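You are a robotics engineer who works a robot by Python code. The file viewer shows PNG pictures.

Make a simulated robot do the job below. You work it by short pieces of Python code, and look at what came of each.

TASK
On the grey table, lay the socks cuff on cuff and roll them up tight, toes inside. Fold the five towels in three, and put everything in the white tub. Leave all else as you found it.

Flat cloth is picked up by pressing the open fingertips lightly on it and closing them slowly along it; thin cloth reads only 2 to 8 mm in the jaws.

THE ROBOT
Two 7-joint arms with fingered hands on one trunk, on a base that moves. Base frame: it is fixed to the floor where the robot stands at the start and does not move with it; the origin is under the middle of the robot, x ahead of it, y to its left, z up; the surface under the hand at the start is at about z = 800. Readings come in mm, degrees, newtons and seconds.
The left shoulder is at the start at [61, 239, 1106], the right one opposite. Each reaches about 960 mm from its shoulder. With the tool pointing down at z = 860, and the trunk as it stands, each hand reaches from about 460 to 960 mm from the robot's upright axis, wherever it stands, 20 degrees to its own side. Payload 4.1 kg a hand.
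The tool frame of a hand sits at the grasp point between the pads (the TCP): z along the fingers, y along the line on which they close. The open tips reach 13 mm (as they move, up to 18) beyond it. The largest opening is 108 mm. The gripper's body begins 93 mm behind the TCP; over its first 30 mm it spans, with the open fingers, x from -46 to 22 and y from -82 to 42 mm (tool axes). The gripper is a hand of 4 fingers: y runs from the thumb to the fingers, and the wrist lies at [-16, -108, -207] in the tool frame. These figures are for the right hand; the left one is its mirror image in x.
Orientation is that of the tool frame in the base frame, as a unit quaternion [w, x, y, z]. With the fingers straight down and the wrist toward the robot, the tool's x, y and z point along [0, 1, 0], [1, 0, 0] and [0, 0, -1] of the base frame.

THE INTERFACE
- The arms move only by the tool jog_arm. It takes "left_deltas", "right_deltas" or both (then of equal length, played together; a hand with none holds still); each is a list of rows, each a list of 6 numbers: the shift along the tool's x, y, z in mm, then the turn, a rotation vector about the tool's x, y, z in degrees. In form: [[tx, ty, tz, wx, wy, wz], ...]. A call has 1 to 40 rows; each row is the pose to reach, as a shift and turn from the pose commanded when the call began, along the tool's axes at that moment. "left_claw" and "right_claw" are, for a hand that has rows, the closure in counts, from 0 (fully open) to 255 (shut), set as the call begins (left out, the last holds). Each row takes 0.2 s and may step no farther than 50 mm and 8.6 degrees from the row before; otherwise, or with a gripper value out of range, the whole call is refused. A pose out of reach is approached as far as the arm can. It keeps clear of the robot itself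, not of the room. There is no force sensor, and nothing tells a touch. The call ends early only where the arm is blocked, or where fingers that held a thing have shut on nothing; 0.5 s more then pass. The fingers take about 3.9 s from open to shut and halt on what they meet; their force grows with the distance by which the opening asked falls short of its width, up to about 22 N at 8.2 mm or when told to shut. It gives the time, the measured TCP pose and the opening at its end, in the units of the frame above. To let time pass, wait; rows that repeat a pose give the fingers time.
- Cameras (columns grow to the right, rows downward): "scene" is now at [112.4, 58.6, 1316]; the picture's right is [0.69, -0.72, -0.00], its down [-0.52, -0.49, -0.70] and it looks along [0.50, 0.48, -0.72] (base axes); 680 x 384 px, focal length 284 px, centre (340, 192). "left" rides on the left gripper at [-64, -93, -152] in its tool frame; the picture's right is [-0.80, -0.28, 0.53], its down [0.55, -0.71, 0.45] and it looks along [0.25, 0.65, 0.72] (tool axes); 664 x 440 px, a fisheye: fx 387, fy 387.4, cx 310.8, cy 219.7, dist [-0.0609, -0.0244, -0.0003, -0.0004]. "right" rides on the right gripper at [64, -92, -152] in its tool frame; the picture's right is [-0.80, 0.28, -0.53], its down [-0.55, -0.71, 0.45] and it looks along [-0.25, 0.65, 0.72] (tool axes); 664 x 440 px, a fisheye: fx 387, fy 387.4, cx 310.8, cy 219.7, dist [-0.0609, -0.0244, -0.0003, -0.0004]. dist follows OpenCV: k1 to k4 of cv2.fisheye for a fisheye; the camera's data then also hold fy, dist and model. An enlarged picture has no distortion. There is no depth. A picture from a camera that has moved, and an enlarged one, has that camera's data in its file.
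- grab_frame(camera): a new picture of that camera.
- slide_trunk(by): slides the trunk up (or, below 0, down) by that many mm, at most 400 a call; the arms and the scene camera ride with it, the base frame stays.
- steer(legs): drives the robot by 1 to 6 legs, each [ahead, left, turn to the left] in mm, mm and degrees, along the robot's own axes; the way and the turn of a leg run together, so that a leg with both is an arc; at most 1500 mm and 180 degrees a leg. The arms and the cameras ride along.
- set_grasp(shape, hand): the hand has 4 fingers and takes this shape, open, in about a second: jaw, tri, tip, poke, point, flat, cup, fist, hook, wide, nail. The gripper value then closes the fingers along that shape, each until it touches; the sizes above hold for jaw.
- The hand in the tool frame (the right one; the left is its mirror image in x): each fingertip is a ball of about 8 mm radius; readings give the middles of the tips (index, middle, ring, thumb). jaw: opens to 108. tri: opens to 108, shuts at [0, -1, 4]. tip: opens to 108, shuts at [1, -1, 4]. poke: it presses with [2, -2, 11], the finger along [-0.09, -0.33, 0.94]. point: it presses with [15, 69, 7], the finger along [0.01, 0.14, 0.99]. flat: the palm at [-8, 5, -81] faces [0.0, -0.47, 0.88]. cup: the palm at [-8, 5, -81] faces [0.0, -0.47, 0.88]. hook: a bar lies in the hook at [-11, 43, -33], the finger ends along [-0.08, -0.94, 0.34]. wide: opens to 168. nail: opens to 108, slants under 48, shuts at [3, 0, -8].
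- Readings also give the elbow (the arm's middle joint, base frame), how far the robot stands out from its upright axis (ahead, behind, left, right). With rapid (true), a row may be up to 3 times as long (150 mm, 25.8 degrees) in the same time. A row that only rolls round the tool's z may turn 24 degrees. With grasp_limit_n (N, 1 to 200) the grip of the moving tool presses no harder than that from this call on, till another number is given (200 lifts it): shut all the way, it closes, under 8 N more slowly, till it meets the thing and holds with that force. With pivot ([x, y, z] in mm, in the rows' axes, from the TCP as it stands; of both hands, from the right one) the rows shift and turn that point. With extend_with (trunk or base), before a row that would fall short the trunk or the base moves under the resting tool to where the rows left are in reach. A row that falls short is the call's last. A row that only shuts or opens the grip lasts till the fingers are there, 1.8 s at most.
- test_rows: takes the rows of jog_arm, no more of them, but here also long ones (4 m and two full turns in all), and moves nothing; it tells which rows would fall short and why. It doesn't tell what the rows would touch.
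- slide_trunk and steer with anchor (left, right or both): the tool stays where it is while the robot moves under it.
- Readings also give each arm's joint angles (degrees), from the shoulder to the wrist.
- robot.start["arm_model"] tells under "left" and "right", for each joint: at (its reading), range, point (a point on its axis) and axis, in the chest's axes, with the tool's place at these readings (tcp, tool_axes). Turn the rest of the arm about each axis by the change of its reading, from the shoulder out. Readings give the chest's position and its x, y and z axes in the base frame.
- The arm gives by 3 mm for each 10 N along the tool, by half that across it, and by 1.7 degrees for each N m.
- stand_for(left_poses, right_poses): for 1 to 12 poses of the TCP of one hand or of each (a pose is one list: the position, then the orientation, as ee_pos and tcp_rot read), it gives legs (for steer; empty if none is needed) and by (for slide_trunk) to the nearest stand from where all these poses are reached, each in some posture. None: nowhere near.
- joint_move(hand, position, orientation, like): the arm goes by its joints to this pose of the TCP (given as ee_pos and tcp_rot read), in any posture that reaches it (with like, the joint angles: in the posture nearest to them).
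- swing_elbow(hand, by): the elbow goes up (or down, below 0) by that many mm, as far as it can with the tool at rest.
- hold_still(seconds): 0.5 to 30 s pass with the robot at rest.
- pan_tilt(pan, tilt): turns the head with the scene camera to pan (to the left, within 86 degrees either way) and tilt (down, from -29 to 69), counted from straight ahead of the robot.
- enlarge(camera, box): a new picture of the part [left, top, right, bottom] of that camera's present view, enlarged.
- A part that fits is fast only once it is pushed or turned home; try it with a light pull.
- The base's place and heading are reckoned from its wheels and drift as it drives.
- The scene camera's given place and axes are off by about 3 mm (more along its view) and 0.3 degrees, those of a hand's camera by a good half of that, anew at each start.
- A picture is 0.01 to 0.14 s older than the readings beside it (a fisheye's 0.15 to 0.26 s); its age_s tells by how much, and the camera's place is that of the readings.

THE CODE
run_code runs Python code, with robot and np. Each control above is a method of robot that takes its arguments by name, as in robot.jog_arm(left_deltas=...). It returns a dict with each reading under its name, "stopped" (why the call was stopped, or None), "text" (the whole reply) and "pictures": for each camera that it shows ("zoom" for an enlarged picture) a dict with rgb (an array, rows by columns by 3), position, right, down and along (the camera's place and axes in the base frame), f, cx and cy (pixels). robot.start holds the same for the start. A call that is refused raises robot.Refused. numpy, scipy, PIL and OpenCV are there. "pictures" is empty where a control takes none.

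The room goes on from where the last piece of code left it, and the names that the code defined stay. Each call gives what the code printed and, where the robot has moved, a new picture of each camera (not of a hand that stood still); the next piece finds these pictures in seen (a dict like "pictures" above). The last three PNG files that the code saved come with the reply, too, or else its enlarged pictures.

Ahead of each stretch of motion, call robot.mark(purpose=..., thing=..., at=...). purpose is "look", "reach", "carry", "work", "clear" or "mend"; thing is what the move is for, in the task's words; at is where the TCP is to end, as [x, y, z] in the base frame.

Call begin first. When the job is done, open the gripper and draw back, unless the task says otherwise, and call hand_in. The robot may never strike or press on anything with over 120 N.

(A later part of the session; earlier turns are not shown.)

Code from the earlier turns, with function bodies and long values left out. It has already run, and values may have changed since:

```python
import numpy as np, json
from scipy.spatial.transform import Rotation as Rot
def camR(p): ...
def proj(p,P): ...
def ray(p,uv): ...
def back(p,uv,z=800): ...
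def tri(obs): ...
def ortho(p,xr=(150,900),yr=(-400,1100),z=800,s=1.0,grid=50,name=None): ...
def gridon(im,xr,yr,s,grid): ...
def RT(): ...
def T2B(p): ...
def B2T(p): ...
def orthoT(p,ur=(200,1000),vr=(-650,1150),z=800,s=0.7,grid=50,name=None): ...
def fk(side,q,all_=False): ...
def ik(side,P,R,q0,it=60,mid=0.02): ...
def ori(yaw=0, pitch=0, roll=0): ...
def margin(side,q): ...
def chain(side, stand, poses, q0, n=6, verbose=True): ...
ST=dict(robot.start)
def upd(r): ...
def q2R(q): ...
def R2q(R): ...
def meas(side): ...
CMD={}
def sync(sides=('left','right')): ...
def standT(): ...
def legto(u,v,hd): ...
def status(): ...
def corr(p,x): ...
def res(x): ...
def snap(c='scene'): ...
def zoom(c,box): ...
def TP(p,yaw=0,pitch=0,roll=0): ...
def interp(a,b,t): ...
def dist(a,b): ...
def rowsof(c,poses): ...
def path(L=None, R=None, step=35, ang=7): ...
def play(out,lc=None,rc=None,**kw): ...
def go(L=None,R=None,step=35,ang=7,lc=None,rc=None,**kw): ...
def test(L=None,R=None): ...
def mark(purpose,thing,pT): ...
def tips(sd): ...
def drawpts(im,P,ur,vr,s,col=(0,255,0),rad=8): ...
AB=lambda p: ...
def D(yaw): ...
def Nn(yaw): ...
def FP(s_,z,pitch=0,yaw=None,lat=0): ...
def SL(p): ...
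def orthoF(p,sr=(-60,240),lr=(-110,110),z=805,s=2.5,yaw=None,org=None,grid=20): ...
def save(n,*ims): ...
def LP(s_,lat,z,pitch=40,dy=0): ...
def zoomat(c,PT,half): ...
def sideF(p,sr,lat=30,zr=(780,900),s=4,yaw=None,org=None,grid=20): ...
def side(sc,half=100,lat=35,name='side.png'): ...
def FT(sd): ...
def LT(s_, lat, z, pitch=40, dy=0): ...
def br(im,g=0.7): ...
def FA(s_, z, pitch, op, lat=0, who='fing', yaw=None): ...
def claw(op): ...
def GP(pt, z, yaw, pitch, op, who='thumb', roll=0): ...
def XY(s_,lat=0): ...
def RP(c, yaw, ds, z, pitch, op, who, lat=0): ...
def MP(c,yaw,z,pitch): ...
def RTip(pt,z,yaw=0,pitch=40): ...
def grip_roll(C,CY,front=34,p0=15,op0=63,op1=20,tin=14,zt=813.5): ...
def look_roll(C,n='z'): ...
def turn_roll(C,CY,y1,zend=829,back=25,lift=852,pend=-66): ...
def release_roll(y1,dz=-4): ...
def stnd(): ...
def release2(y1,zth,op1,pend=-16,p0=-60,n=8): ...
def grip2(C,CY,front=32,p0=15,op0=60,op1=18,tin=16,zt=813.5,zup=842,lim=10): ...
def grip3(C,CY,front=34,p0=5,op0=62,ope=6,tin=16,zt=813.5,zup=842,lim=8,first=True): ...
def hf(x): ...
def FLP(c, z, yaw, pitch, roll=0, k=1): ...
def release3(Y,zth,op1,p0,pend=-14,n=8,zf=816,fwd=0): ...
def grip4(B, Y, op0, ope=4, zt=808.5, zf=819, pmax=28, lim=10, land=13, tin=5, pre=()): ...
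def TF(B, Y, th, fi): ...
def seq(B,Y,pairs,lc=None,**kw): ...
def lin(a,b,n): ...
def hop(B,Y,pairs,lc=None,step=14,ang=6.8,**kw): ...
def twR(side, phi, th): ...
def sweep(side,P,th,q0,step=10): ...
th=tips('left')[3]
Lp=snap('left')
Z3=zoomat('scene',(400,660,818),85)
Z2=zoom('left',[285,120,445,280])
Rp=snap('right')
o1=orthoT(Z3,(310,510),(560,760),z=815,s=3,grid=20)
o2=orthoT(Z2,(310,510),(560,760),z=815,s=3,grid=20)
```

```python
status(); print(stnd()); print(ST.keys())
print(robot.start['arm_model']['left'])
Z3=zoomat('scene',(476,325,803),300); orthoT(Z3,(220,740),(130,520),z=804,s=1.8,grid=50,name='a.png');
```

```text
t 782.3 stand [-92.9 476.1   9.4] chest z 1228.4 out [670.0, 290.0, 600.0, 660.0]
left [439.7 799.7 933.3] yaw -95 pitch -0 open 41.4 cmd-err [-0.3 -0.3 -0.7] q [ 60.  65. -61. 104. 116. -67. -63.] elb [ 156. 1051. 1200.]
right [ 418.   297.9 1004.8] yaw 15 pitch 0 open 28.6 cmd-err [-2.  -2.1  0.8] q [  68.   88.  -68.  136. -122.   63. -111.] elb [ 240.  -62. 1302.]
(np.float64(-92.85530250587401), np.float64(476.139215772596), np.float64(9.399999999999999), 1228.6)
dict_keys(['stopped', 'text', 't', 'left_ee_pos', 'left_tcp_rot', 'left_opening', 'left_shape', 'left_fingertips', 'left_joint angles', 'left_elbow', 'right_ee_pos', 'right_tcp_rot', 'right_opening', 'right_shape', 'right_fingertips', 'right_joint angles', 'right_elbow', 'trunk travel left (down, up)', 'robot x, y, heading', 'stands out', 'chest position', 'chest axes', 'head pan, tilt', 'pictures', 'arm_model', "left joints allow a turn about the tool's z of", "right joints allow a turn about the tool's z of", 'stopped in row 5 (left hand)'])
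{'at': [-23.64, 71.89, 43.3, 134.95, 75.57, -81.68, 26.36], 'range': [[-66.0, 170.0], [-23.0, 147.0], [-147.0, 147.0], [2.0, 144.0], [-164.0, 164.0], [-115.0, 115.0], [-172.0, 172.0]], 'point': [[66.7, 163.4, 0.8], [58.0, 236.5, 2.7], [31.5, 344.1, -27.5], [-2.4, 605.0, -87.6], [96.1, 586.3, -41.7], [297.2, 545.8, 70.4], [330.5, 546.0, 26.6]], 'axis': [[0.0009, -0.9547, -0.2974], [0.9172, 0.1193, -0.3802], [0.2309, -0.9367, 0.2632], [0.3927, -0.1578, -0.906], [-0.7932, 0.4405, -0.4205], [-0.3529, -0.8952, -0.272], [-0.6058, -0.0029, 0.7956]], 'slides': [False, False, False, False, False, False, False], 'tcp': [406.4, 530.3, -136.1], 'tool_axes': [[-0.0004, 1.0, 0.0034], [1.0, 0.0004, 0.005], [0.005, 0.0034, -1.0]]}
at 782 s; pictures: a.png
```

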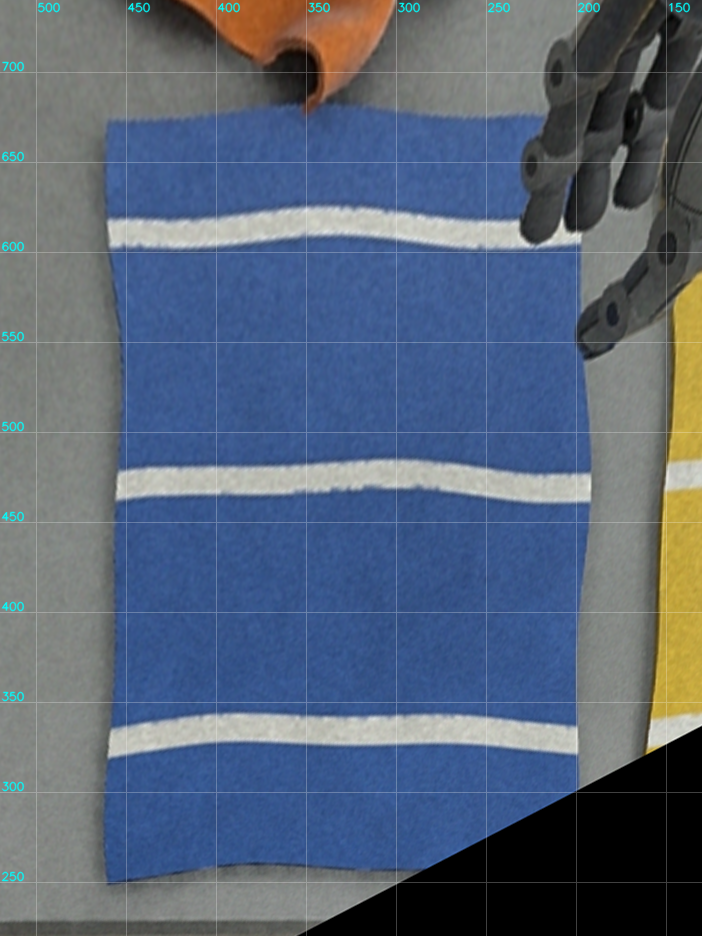

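```python
qL=ST['left_joint angles']; qR=ST['right_joint angles']
def foldposes(v,sg,yw=6):
    y=-sg*yw
    return [((500,v,950),ori(y,0)),((660,v,815),ori(y,3)),((560,v,930),ori(y,15)),((420,v,835),ori(y,25)),((350,v,900),ori(y,10)),((272,v,815),ori(y,3)),((380,v,930),ori(y,-15)),((510,v,840),ori(y,-30))]
for u0,cz in ((-170,1228),(-190,1170),(-170,1170),(-190,1110)):
    print('---',u0,cz)
    for sd,q,sg in(('left',qL,1),('right',qR,-1)):
        out=chain(sd,(u0,329,0,cz),foldposes(329+sg*105,sg),q,verbose=False)
        print(sd,[(round(o[1]),round(o[2]),round(margin(sd,o[0]))) for o in out]); print('   near',out[5][0].round(),out[5][3].round(),'far',out[1][0].round())
print(ST['trunk travel left (down, up)'],ST['chest position'],ST['chest axes'])
```

```text
--- -170 1228
left [(0, 0, 33), (0, 0, 49), (0, 0, 42), (0, 0, 30), (0, 0, 9), (0, 0, 10), (0, 0, 19), (0, 0, 32)]
   near [ 32.  44. -80. 134.  -2. -89.  87.] [101. 795. 993.] far [ 63.  26. -75.  60.  38. -46.  60.]
right [(0, 0, 38), (0, 0, 25), (0, 0, 18), (81, 9, 3), (0, 0, 3), (0, 0, 5), (0, 0, 3), (0, 0, 3)]
   near [ 110.    6. -142.  128. -156.   66.   -9.] [ 275.  215. 1329.] far [  69.   26.  -71.   40. -121.   39. -147.]
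--- -190 1170
left [(0, 0, 34), (0, 0, 51), (0, 0, 41), (0, 0, 25), (0, 0, 7), (0, 0, 5), (0, 0, 20), (0, 0, 28)]
   near [ 39.  46. -76. 139.   7. -94.  87.] [115. 795. 967.] far [ 69.  28. -76.  61.  45. -48.  57.]
right [(0, 0, 44), (0, 0, 20), (0, 0, 26), (16, 3, 3), (0, 0, 5), (0, 0, 8), (0, 0, 4), (0, 0, 5)]
   near [ 117.   15. -139.  131. -152.   60.  -17.] [ 246.  174. 1338.] far [  73.   26.  -69.   39. -117.   43. -152.]
--- -170 1170
left [(0, 0, 30), (0, 0, 54), (0, 0, 37), (0, 0, 22), (0, 0, 4), (0, 0, 3), (0, 0, 10), (0, 0, 17)]
   near [ 29.  41. -68. 141.   2. -98.  77.] [ 94. 779. 915.] far [ 67.  31. -76.  68.  42. -51.  61.]
right [(0, 0, 43), (0, 0, 27), (0, 0, 24), (60, 6, 3), (0, 0, 3), (0, 0, 6), (0, 0, 3), (0, 0, 3)]
   near [ 119.    9. -141.  134. -153.   62.   -8.] [ 255.  216. 1335.] far [  72.   30.  -70.   48. -121.   45. -145.]
--- -190 1110
left [(0, 0, 33), (0, 0, 55), (0, 0, 39), (0, 0, 18), (0, 0, 3), (1, 0, 3), (0, 0, 8), (0, 0, 13)]
   near [  19.   18.  -42.  141.   -2. -112.   45.] [ 30. 655. 768.] far [ 73.  32. -77.  67.  49. -52.  58.]
right [(0, 0, 44), (0, 0, 22), (0, 0, 32), (0, 0, 3), (0, 0, 16), (0, 0, 10), (0, 0, 10), (0, 0, 10)]
   near [ 115.   36. -124.  134. -142.   63.  -43.] [ 241.   44. 1301.] far [  76.   30.  -68.   45. -116.   49. -150.]
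[-736.0, 204.0] [-213.7, 435.0, 1228.4] [[0.9027, 0.4303, -0.0037], [-0.4303, 0.9027, 0.0001], [0.0034, 0.0015, 1.0]]
at 782 s; pictures: none, as the robot has not moved
```

```python
mark('reach','blue towel',(660,329,900))
r=upd(robot.steer(legs=[legto(-210,329,0)])); sync()
r=upd(robot.pan_tilt(pan=0,tilt=46)); sync(); status()
S=snap('scene'); save('a.png',br(S['rgb'],.85))
Z3=zoomat('scene',(465,329,803),290); orthoT(Z3,(220,740),(130,520),z=804,s=1.8,grid=50,name='b.png');
```

```text
t 785.6 stand [-210.9  332.9   -0.3] chest z 1228.4 out [670.0, 290.0, 600.0, 660.0]
left [369.9 560.  933.5] yaw -105 pitch -0 open 41.5 cmd-err [0. 0. 0.] q [ 61.  65. -61. 104. 116. -67. -62.] elb [ 133.  856. 1200.]
right [ 263.6   69.6 1004.8] yaw 6 pitch 0 open 28.6 cmd-err [0. 0. 0.] q [  68.   88.  -68.  136. -121.   63. -111.] elb [  29. -254. 1302.]
at 786 s; pictures: scene, right, left, a.png, b.png
```

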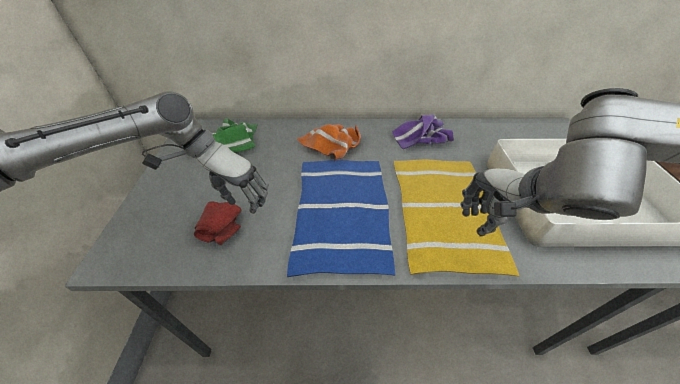

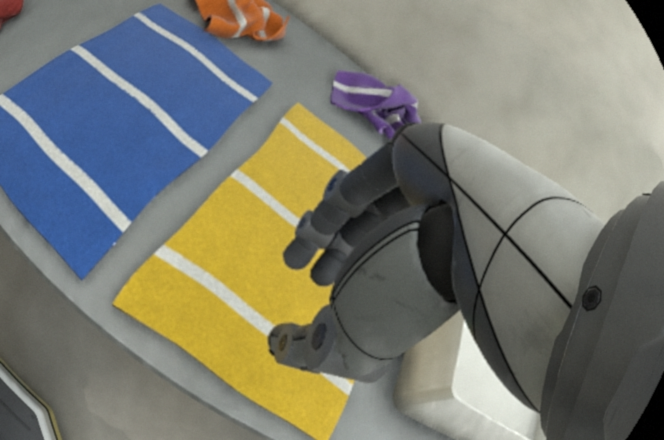

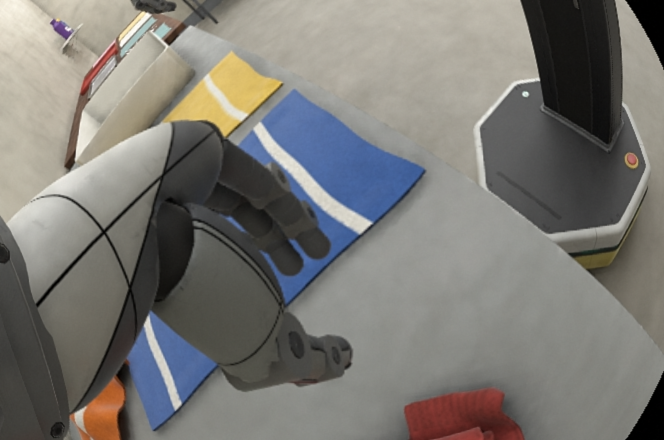

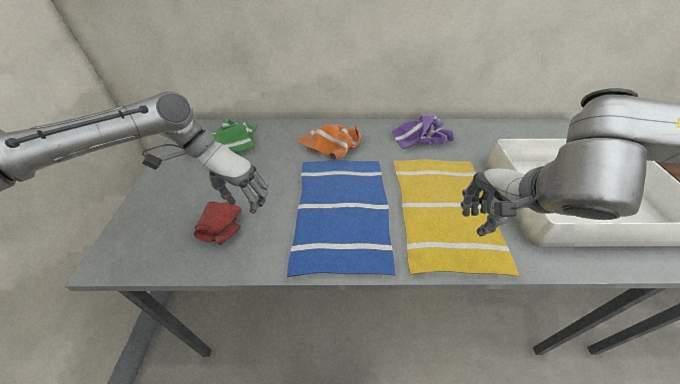

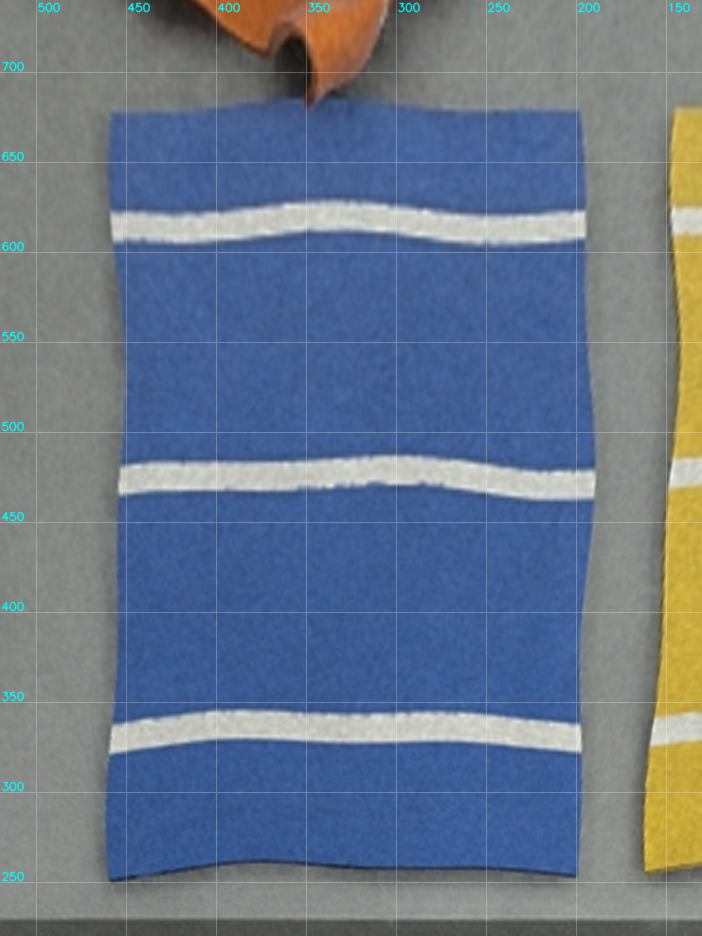

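```python
def two(u,vc,z,pitch,half=105,yw=6,hd=0,op=0,who='mid',du=0):
    c=np.array([u,vc],float)
    return (GP(c+half*Nn(hd)+du*D(hd),z,hd-yw,pitch,op,who),GP(c-half*Nn(hd)-du*D(hd),z,hd+yw,pitch,op,who))
def go2(P,step=20,ang=6,c=None,chk=True,**kw):
    L_=[p[0] for p in P]; R_=[p[1] for p in P]
    if chk:
        r=robot.test_rows(left_deltas=rowsof(CMD['left'],L_),right_deltas=rowsof(CMD['right'],R_))
        if 'every row is in reach' not in r['text']: print(r['text'][:900]); return False
    return go(L=L_,R=R_,step=step,ang=ang,lc=c,rc=c,**kw)
def quat(R): q=Rot.from_matrix(R).as_quat(); return [float(q[3]),float(q[0]),float(q[1]),float(q[2])]
mark('reach','blue towel: near corners',(283,328,811))
PL,PR=two(283,328,900,3)
r=upd(robot.joint_move(hand='right',position=[float(x) for x in PR[0]],orientation=quat(PR[1]),like=[35,44,-80,125,0,-85,85])); sync(('right',))
status()
P=[two(283,328,885,3),two(283,328,845,3)]
go2(P,step=[30,15],ang=7.5,c=claw(30)); status()
Lp=snap('left'); Rp=snap('right')
save('a.png',orthoT(Lp,(220,380),(360,500),z=804,s=4,grid=20),orthoT(Rp,(220,380),(160,300),z=804,s=4,grid=20))
```

```text
t 790.4 stand [-210.9  332.9   -0.3] chest z 1227.7 out [670.0, 290.0, 600.0, 530.0]
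left [369.9 560.7 933.3] yaw -105 pitch -0 open 41.5 cmd-err [-0.   0.6 -0.2] q [ 61.  65. -61. 104. 116. -67. -62.] elb [ 133.  856. 1200.]
right [283.3 223.1 903.6] yaw 6 pitch 3 open 28.6 cmd-err [0. 0. 0.] q [ 40.  45. -69. 140.  13. -96.  82.] elb [ 110. -132. 1028.]
t 794.3 stand [-210.9  332.9   -0.3] chest z 1227.9 out [550.0, 290.0, 520.0, 530.0]
left [282.3 432.8 849.4] yaw -6 pitch 3 open 29.7 cmd-err [-0.4 -0.2  0.4] q [ 33.  42. -70. 133.   5. -91.  80.] elb [ 82. 785. 990.]
right [282.3 222.6 849.3] yaw 6 pitch 3 open 28.6 cmd-err [-0.5 -0.4  0.3] q [ 35.  44. -72. 134.   6. -89.  82.] elb [  86. -133. 1003.]
at 794 s; pictures: scene, right, left, a.png
```

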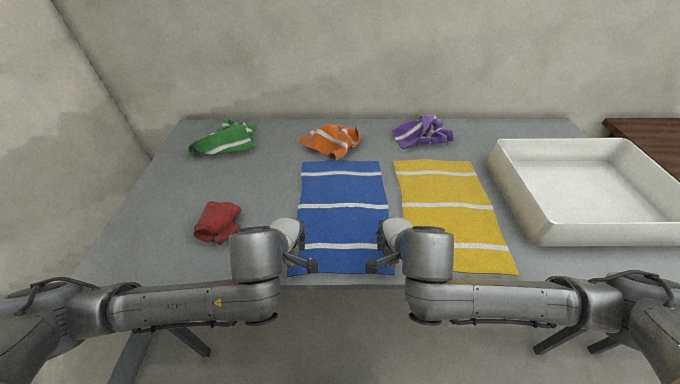

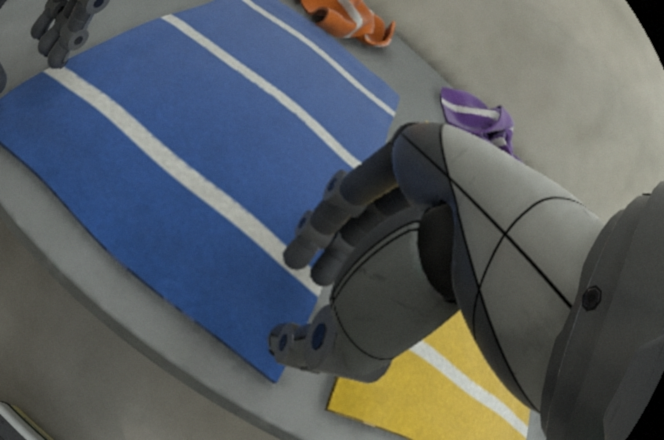

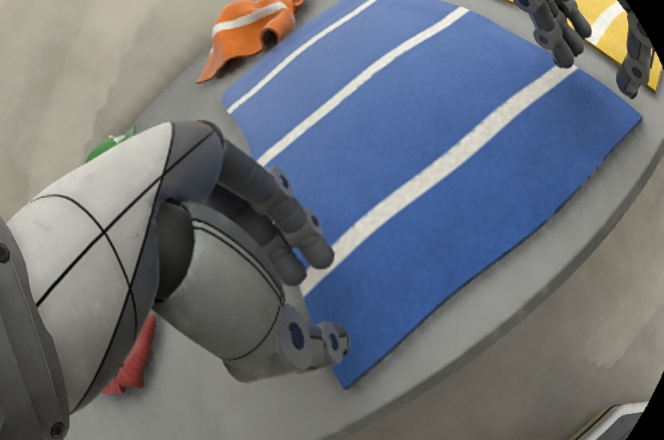

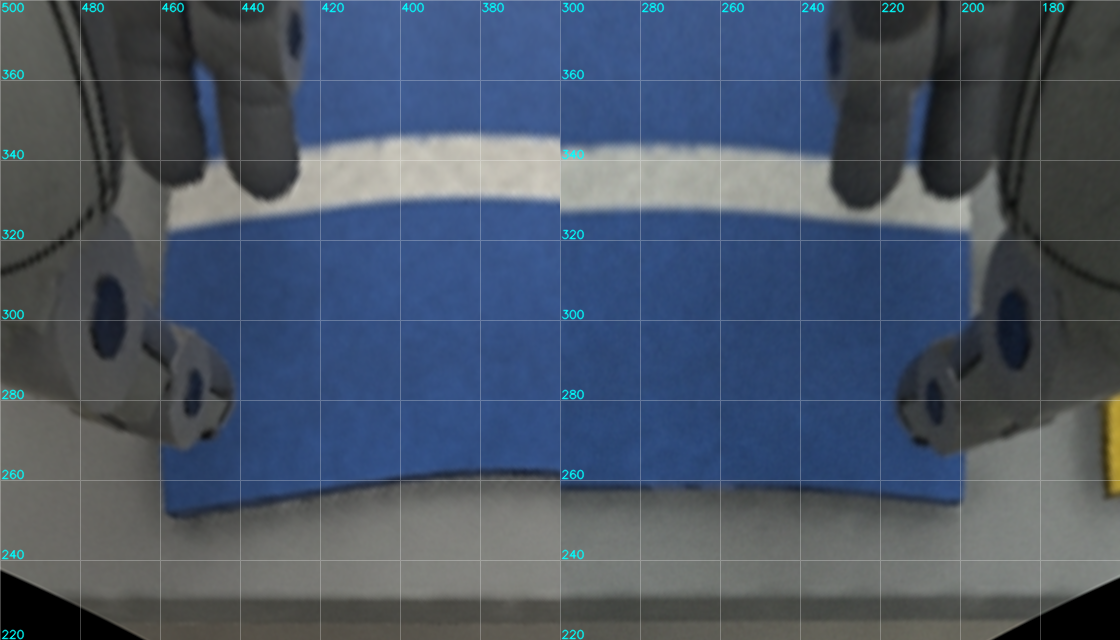

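```python
go2([two(283,328,822,3),two(283,328,810,3)],step=[14,6])
print(tips('left')[:,2],tips('right')[:,2])
play({'left':[CMD['left']]*7,'right':[CMD['right']]*7},lc=255,rc=255,grasp_limit_n=8)
print(ST['left_opening'],ST['right_opening'],tips('left')[:,2],tips('right')[:,2])
mark('work','blue towel: fold the near third over',(473,328,830))
go2([two(290,328,840,0),two(320,328,878,-8),two(365,328,898,-16)],step=12,ang=5)
print(ST['left_opening'],ST['right_opening'])
```

```text
[813.5 812.5 817.  811.7] [812.2 812.8 817.8 812.1]
0.0 0.0 [812.3 813.9 816.2 811.8] [812.  813.  816.  812.3]
0.0 0.0
at 803 s; pictures: scene, right, left
```

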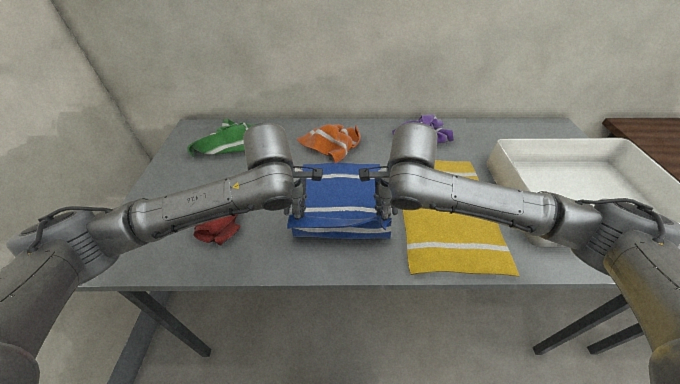

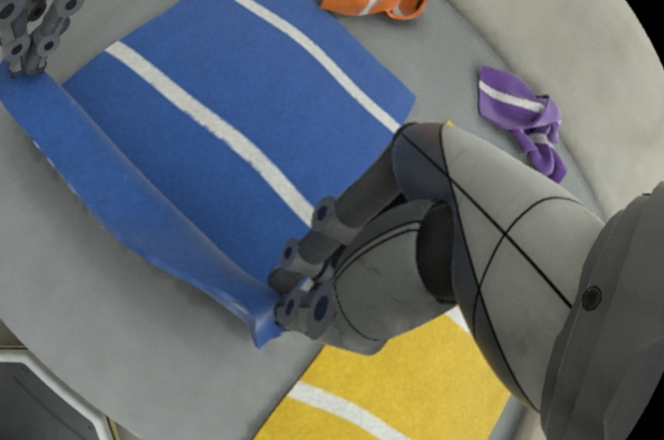

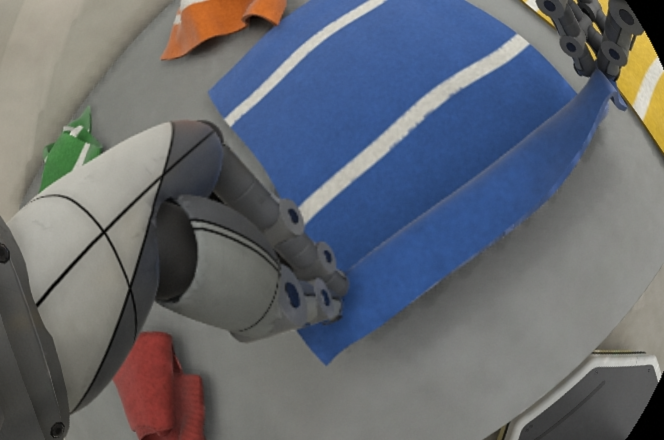

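```python
S=snap('scene'); Lp=snap('left'); Rp=snap('right')
def view3(ur,vr,z=804,s=1.6,name='a.png',grid=50):
    global S,Lp,Rp
    S=zoomat('scene',(np.mean(ur),np.mean(vr),z),max(ur[1]-ur[0],vr[1]-vr[0])*0.62); Lp=snap('left'); Rp=snap('right')
    save(name,*[orthoT(p,ur,vr,z=z,s=s,grid=grid) for p in (Lp,S,Rp)])
view3((300,720),(170,490))
save('b.png',br(zoomat('scene',(400,328,850),170)['rgb'],.8))
```

```text
at 803 s; pictures: a.png, b.png
```

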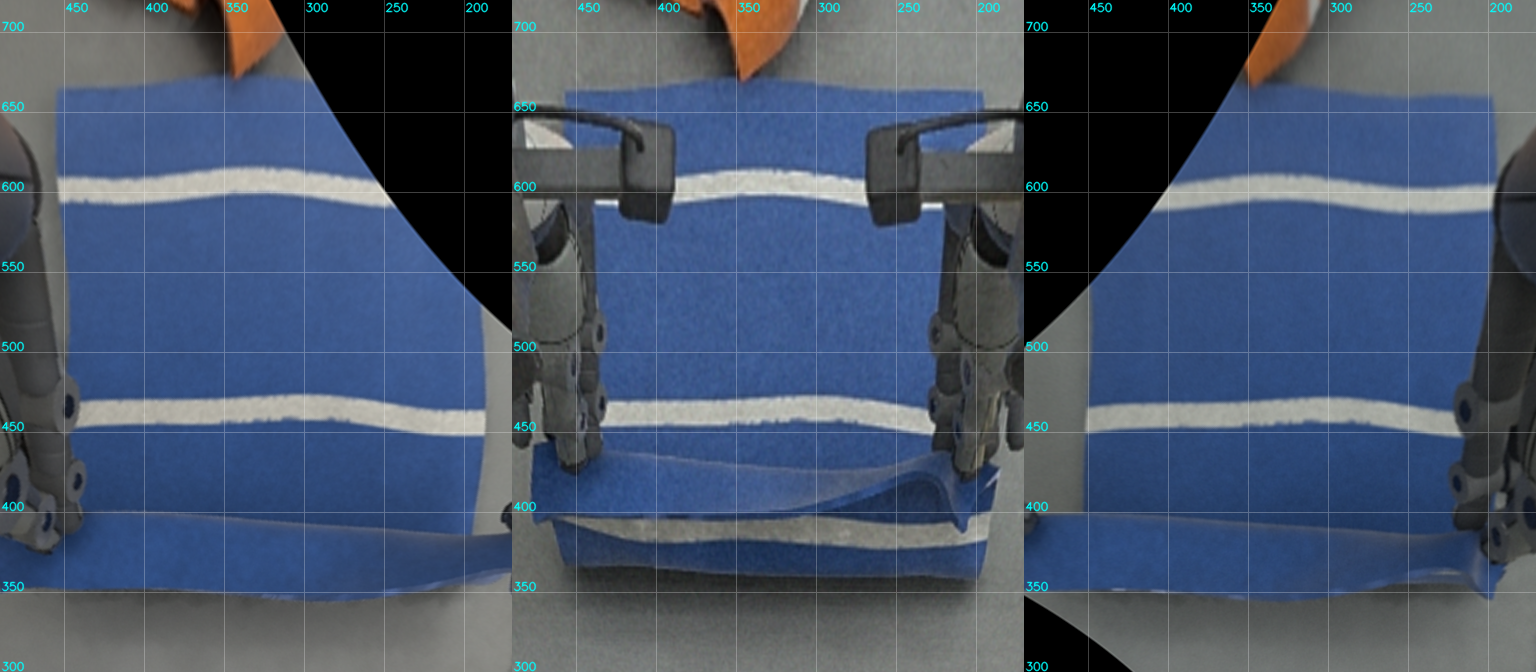

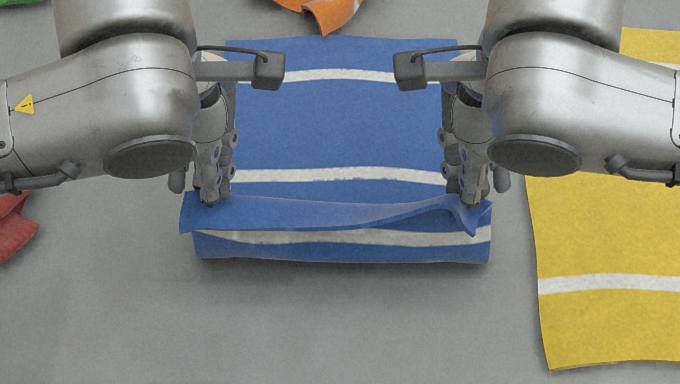

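```python
go2([two(410,328,888,-24),two(445,328,858,-30),two(458,328,827,-30)],step=12,ang=5)
print(tips('left'))
def rel2(vc,u_th,z0,z1,p0,p1,op1=30,n=6,who='thumb',move=0,hd=0,half=105,zf=819):
    # open with one side's tips staying on the cloth
    rows=[]
    for i in range(1,n+1):
        op=min(op1,5.6*(i-0.5)); p=p0+(p1-p0)*i/n; sg=1 if who=='thumb' else -1
        z=max(z0+(z1-z0)*min(1,1.5*i/n),zf+(op+17)*np.sin(np.radians(-sg*p)))
        c=np.array([u_th,vc])+move*i/n*D(hd)
        rows.append(two(c[0],c[1],z,p,half=half,hd=hd,op=op,who=who))
    return play({'left':[r[0] for r in rows],'right':[r[1] for r in rows]},lc=claw(op1),rc=claw(op1))
rel2(328,451,831,823,-30,-4,move=4)
print(tips('left'))
view3((330,700),(170,490),z=808)
save('b.png',br(zoom('left',[200,60,640,400])['rgb'],.7),br(zoom('right',[0,60,440,400])['rgb'],.7))
```

```text
[[458.  424.  824.6]
 [467.3 441.3 821.8]
 [462.1 459.5 830.9]
 [452.4 431.5 830.4]]
[[498.6 420.9 820.2]
 [500.3 437.7 819.3]
 [503.2 454.6 824.1]
 [454.2 433.5 824.1]]
at 807 s; pictures: scene, right, left, a.png, b.png
```

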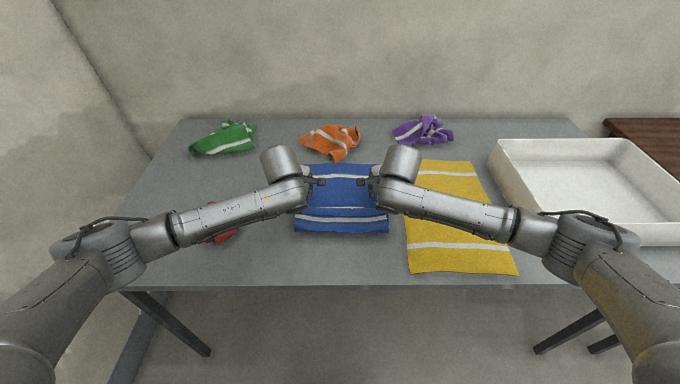

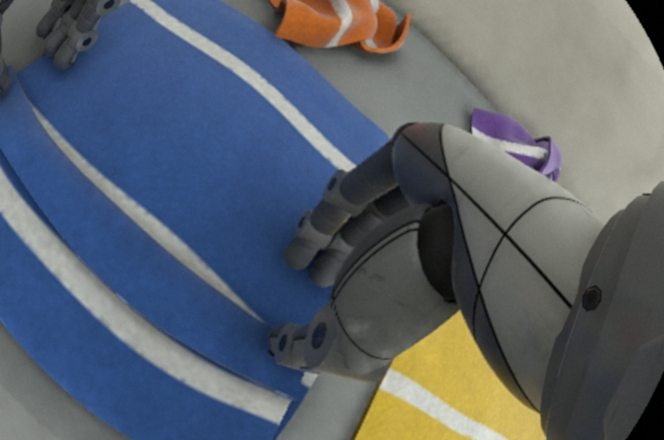

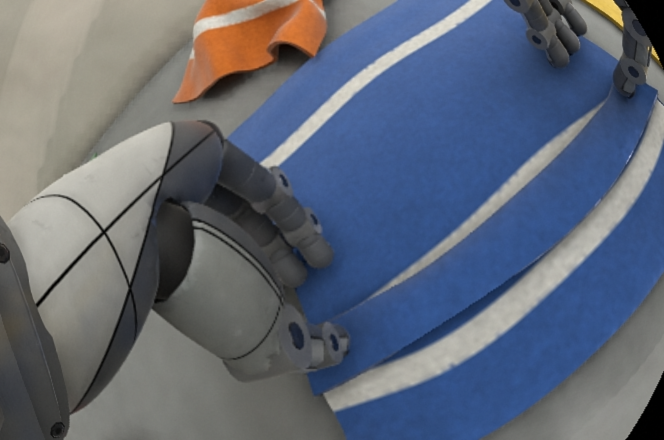

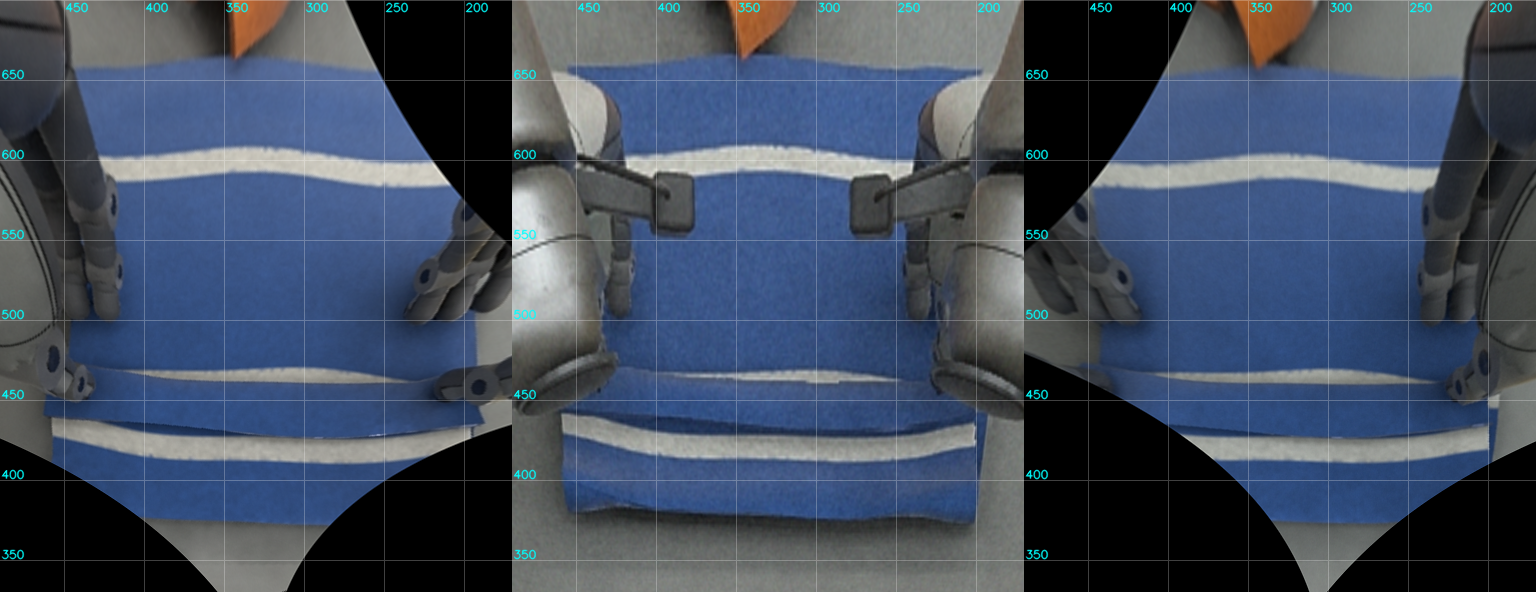

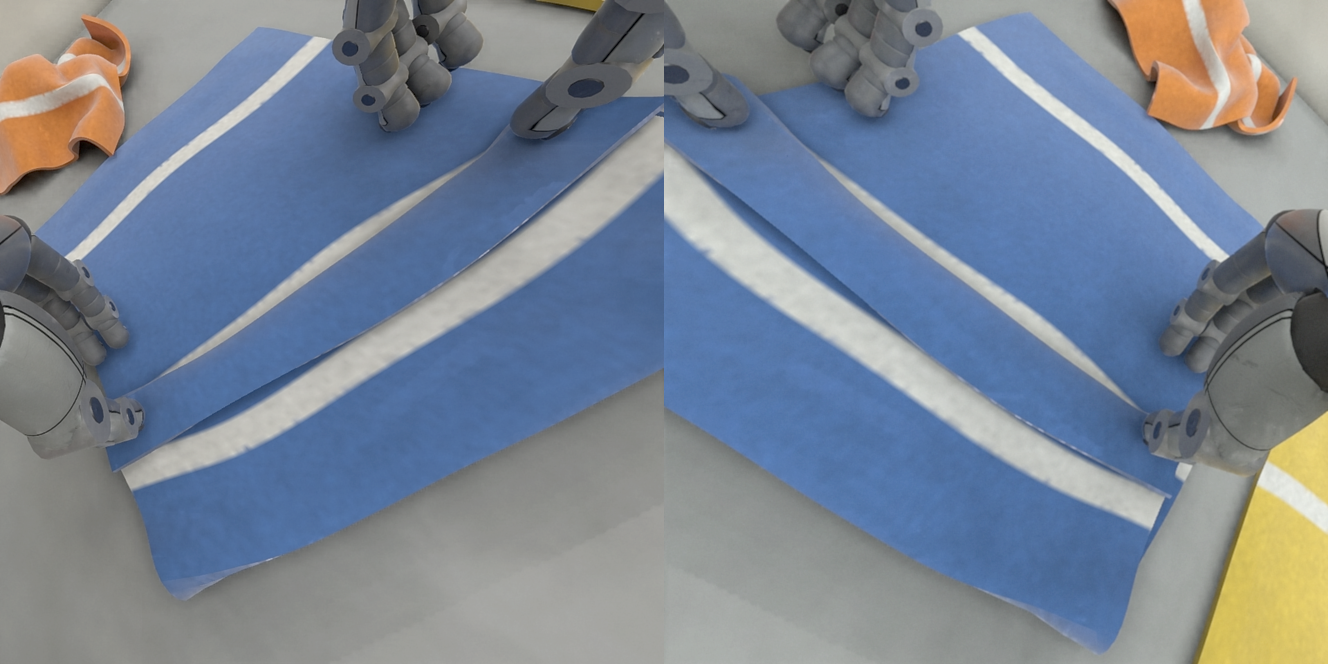

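```python
mark('work','blue towel: smooth the edge',(520,328,822))
go2([two(470,328,820,2,op=30,who='thumb'),two(497,328,819,3,op=30,who='thumb'),two(515,328,850,3,op=30,who='thumb')],step=[7,7,14],ang=5)
view3((330,700),(170,490),z=808)
save('b.png',br(zoom('left',[200,60,640,440])['rgb'],.7),br(zoom('right',[0,60,440,440])['rgb'],.7))
```

```text
at 810 s; pictures: scene, right, left, a.png, b.png
```

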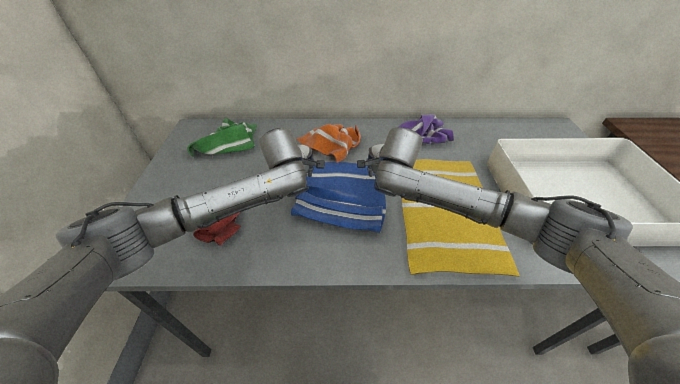

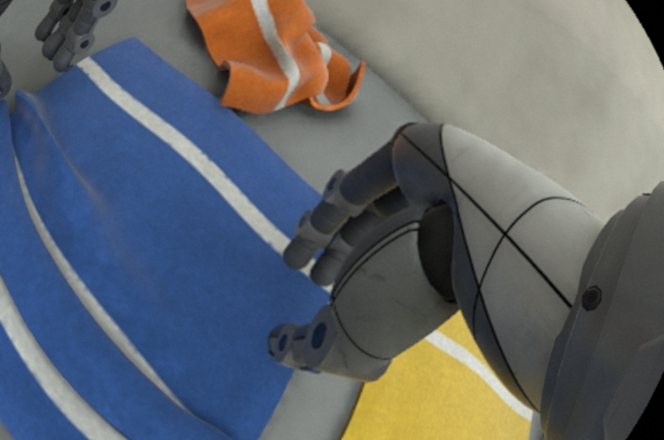

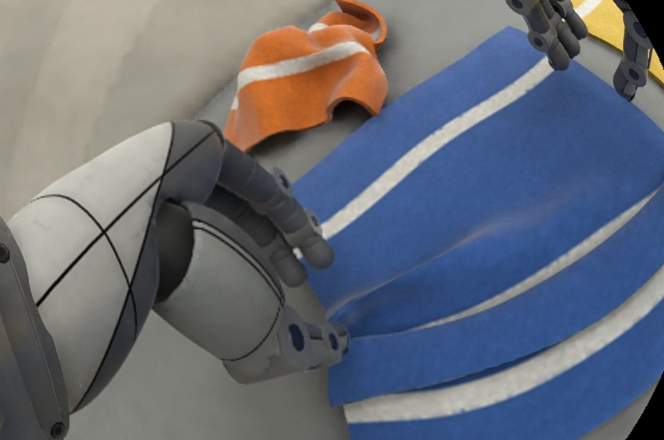

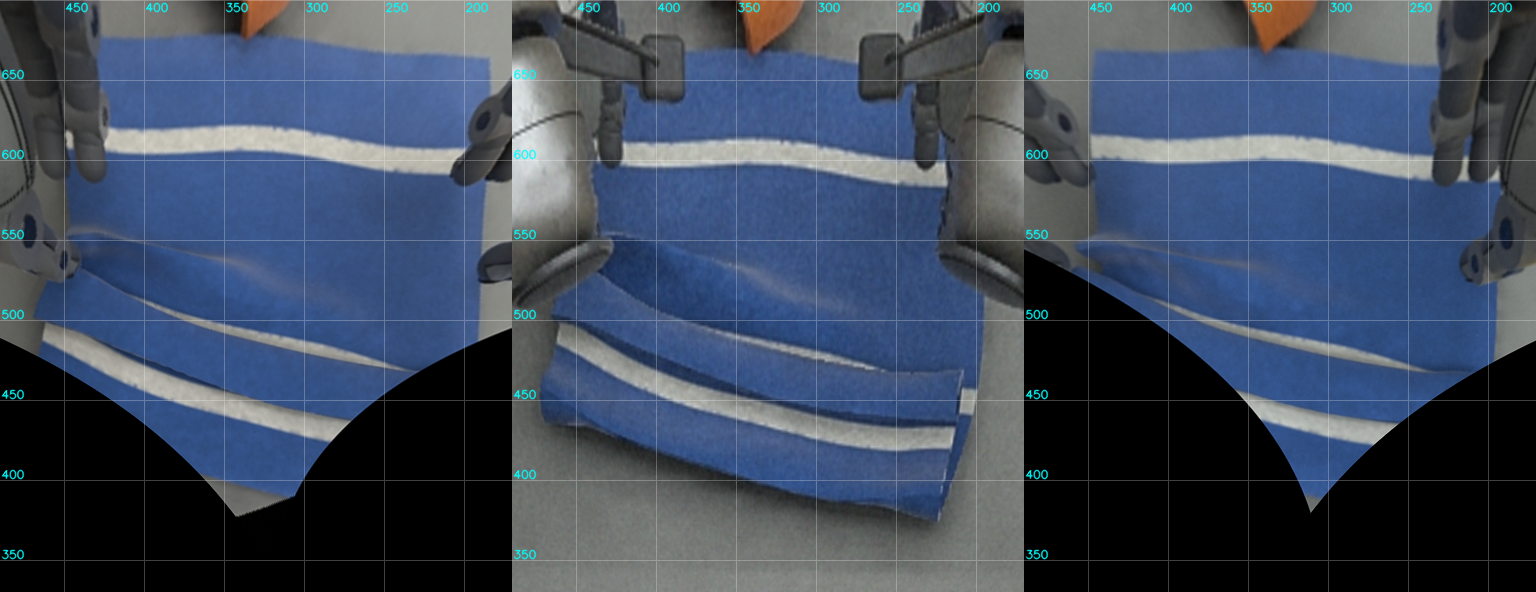

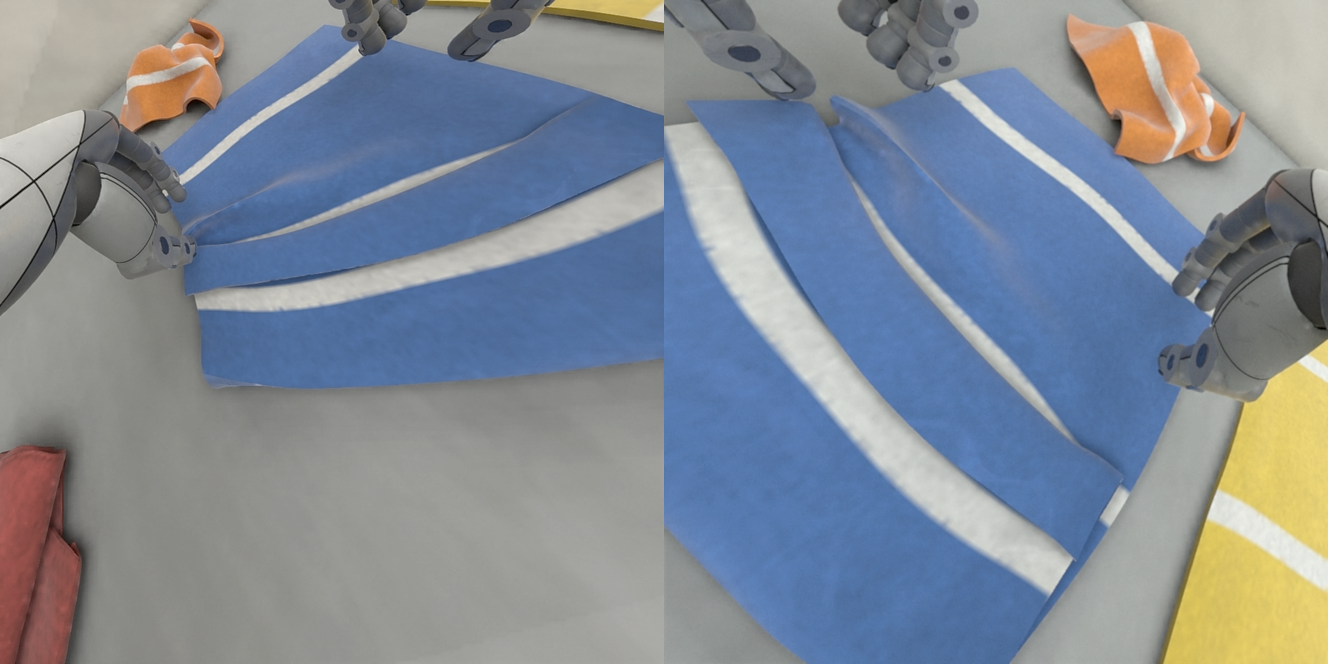

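```python
mark('reach','blue towel: first fold',(420,340,812))
go2([two(480,335,868,6,hd=-6,op=24,who='fing'),two(432,338,850,10,hd=-13,op=24,who='fing',half=102)],step=20,ang=5,c=claw(24))
view3((340,560),(190,500),z=808,s=2,grid=20)
save('b.png',br(Lp['rgb'],.7),br(Rp['rgb'],.7)); print(tips('left'),tips('right'))
```

```text
[[452.4 430.  850.1]
 [458.5 446.7 850. ]
 [462.5 463.1 853.6]
 [416.5 450.8 844.4]] [[409.6 247.1 850.9]
 [407.9 227.6 850.7]
 [404.7 211.2 854.5]
 [368.6 242.4 845.3]]
at 812 s; pictures: scene, right, left, a.png, b.png
```

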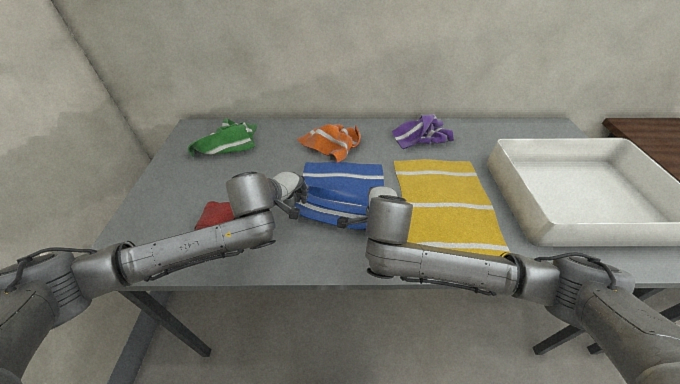

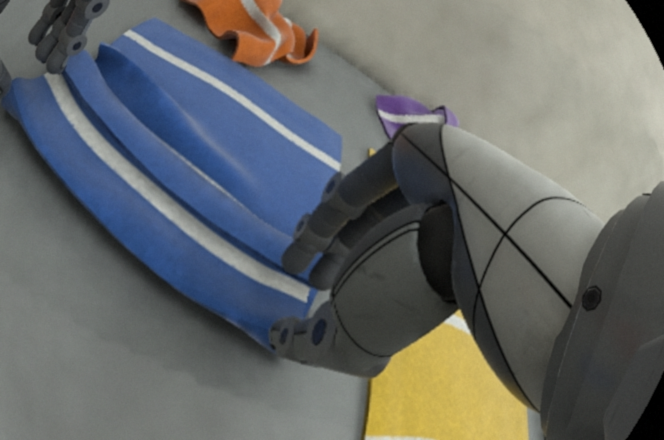

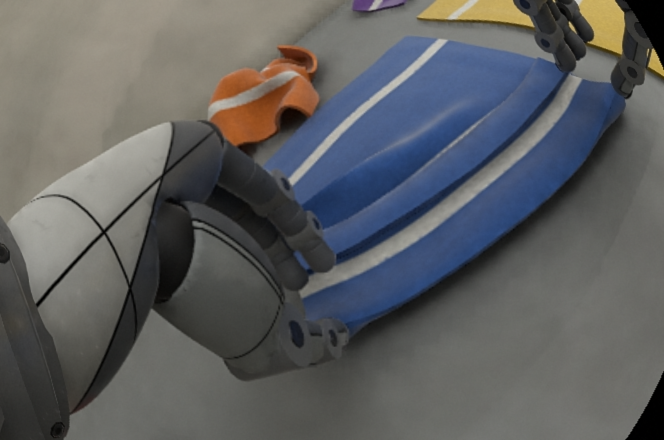

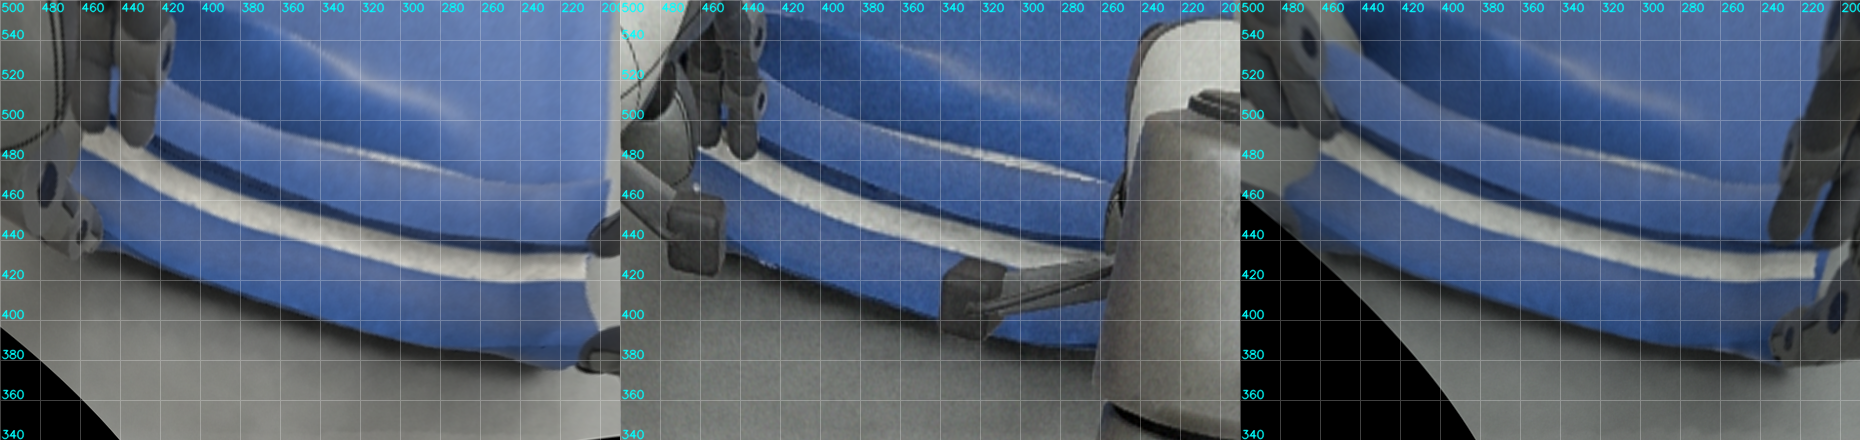

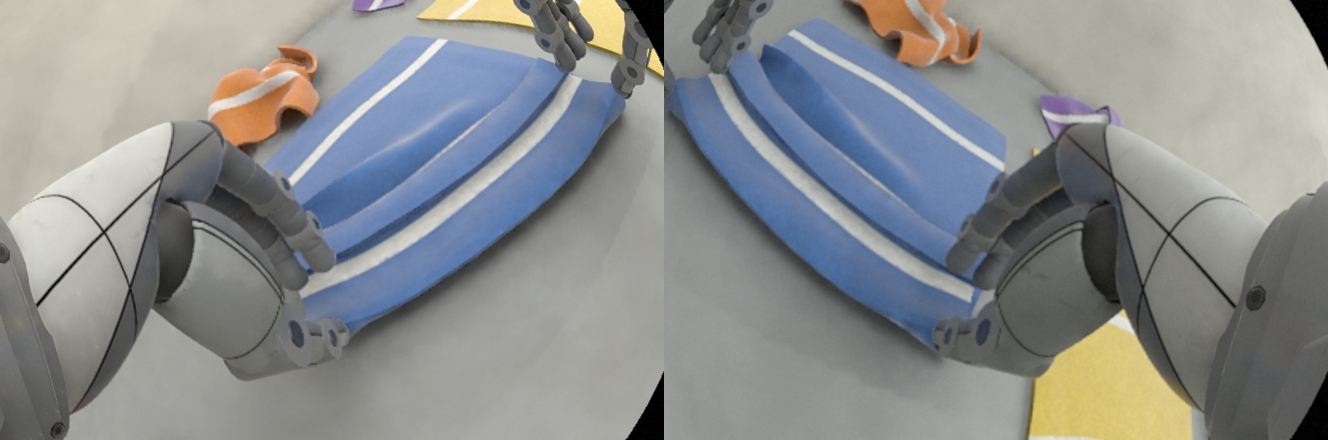

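```python
def edgegrip(uc,vc,hd,half,op0,zf,zo=808,who='fing',lim=8,opend=3,creep=2):
    # 'who' pins the cloth at height zf; the other side slides along the table at height zo
    sg=1 if who=='fing' else -1
    def pose(op,z,k=0):
        p=sg*np.degrees(np.arcsin(min(0.38,(zf-zo)/(op+16))))+2
        c=np.array([uc,vc])-sg*k*D(hd)
        return two(c[0],c[1],z,p,half=half,hd=hd,op=op,who=who)
    if not go2([pose(op0,zf+13),pose(op0,zf)],step=[12,6]): return False
    print('down',tips('left')[[0,1,3],2],tips('right')[[0,1,3],2])
    n=int(np.ceil((op0-opend)/5.6)); rows=[pose(max(opend,op0-5.6*(i+0.5)),zf,creep*(i+1)/n) for i in range(n)]
    rows+=[rows[-1]]*2
    ok=play({'left':[r[0] for r in rows],'right':[r[1] for r in rows]},lc=255,rc=255,grasp_limit_n=lim)
    print('shut',ST['left_opening'],ST['right_opening'],tips('left')[[0,1,3],2],tips('right')[[0,1,3],2]); return ok
edgegrip(434,340,-14.5,100,24,813.5,807)
mark('work','blue towel: fold it over again',(655,325,830))
go2([two(432,339,845,6,hd=-12,half=100),two(455,335,900,-4,hd=-7,half=101),two(500,329,945,-12,hd=-3,half=102)],step=12,ang=5)
print(ST['left_opening'],ST['right_opening'])
Lp=snap('left'); Rp=snap('right'); save('b.png',br(Lp['rgb'],.7),br(Rp['rgb'],.7))
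```

```text
down [817.2 817.2 810. ] [817.4 817.2 810.4]
shut 0.0 0.0 [815.2 815.9 810.7] [815.2 816.1 810.8]
0.0 0.0
at 819 s; pictures: scene, right, left, b.png
```

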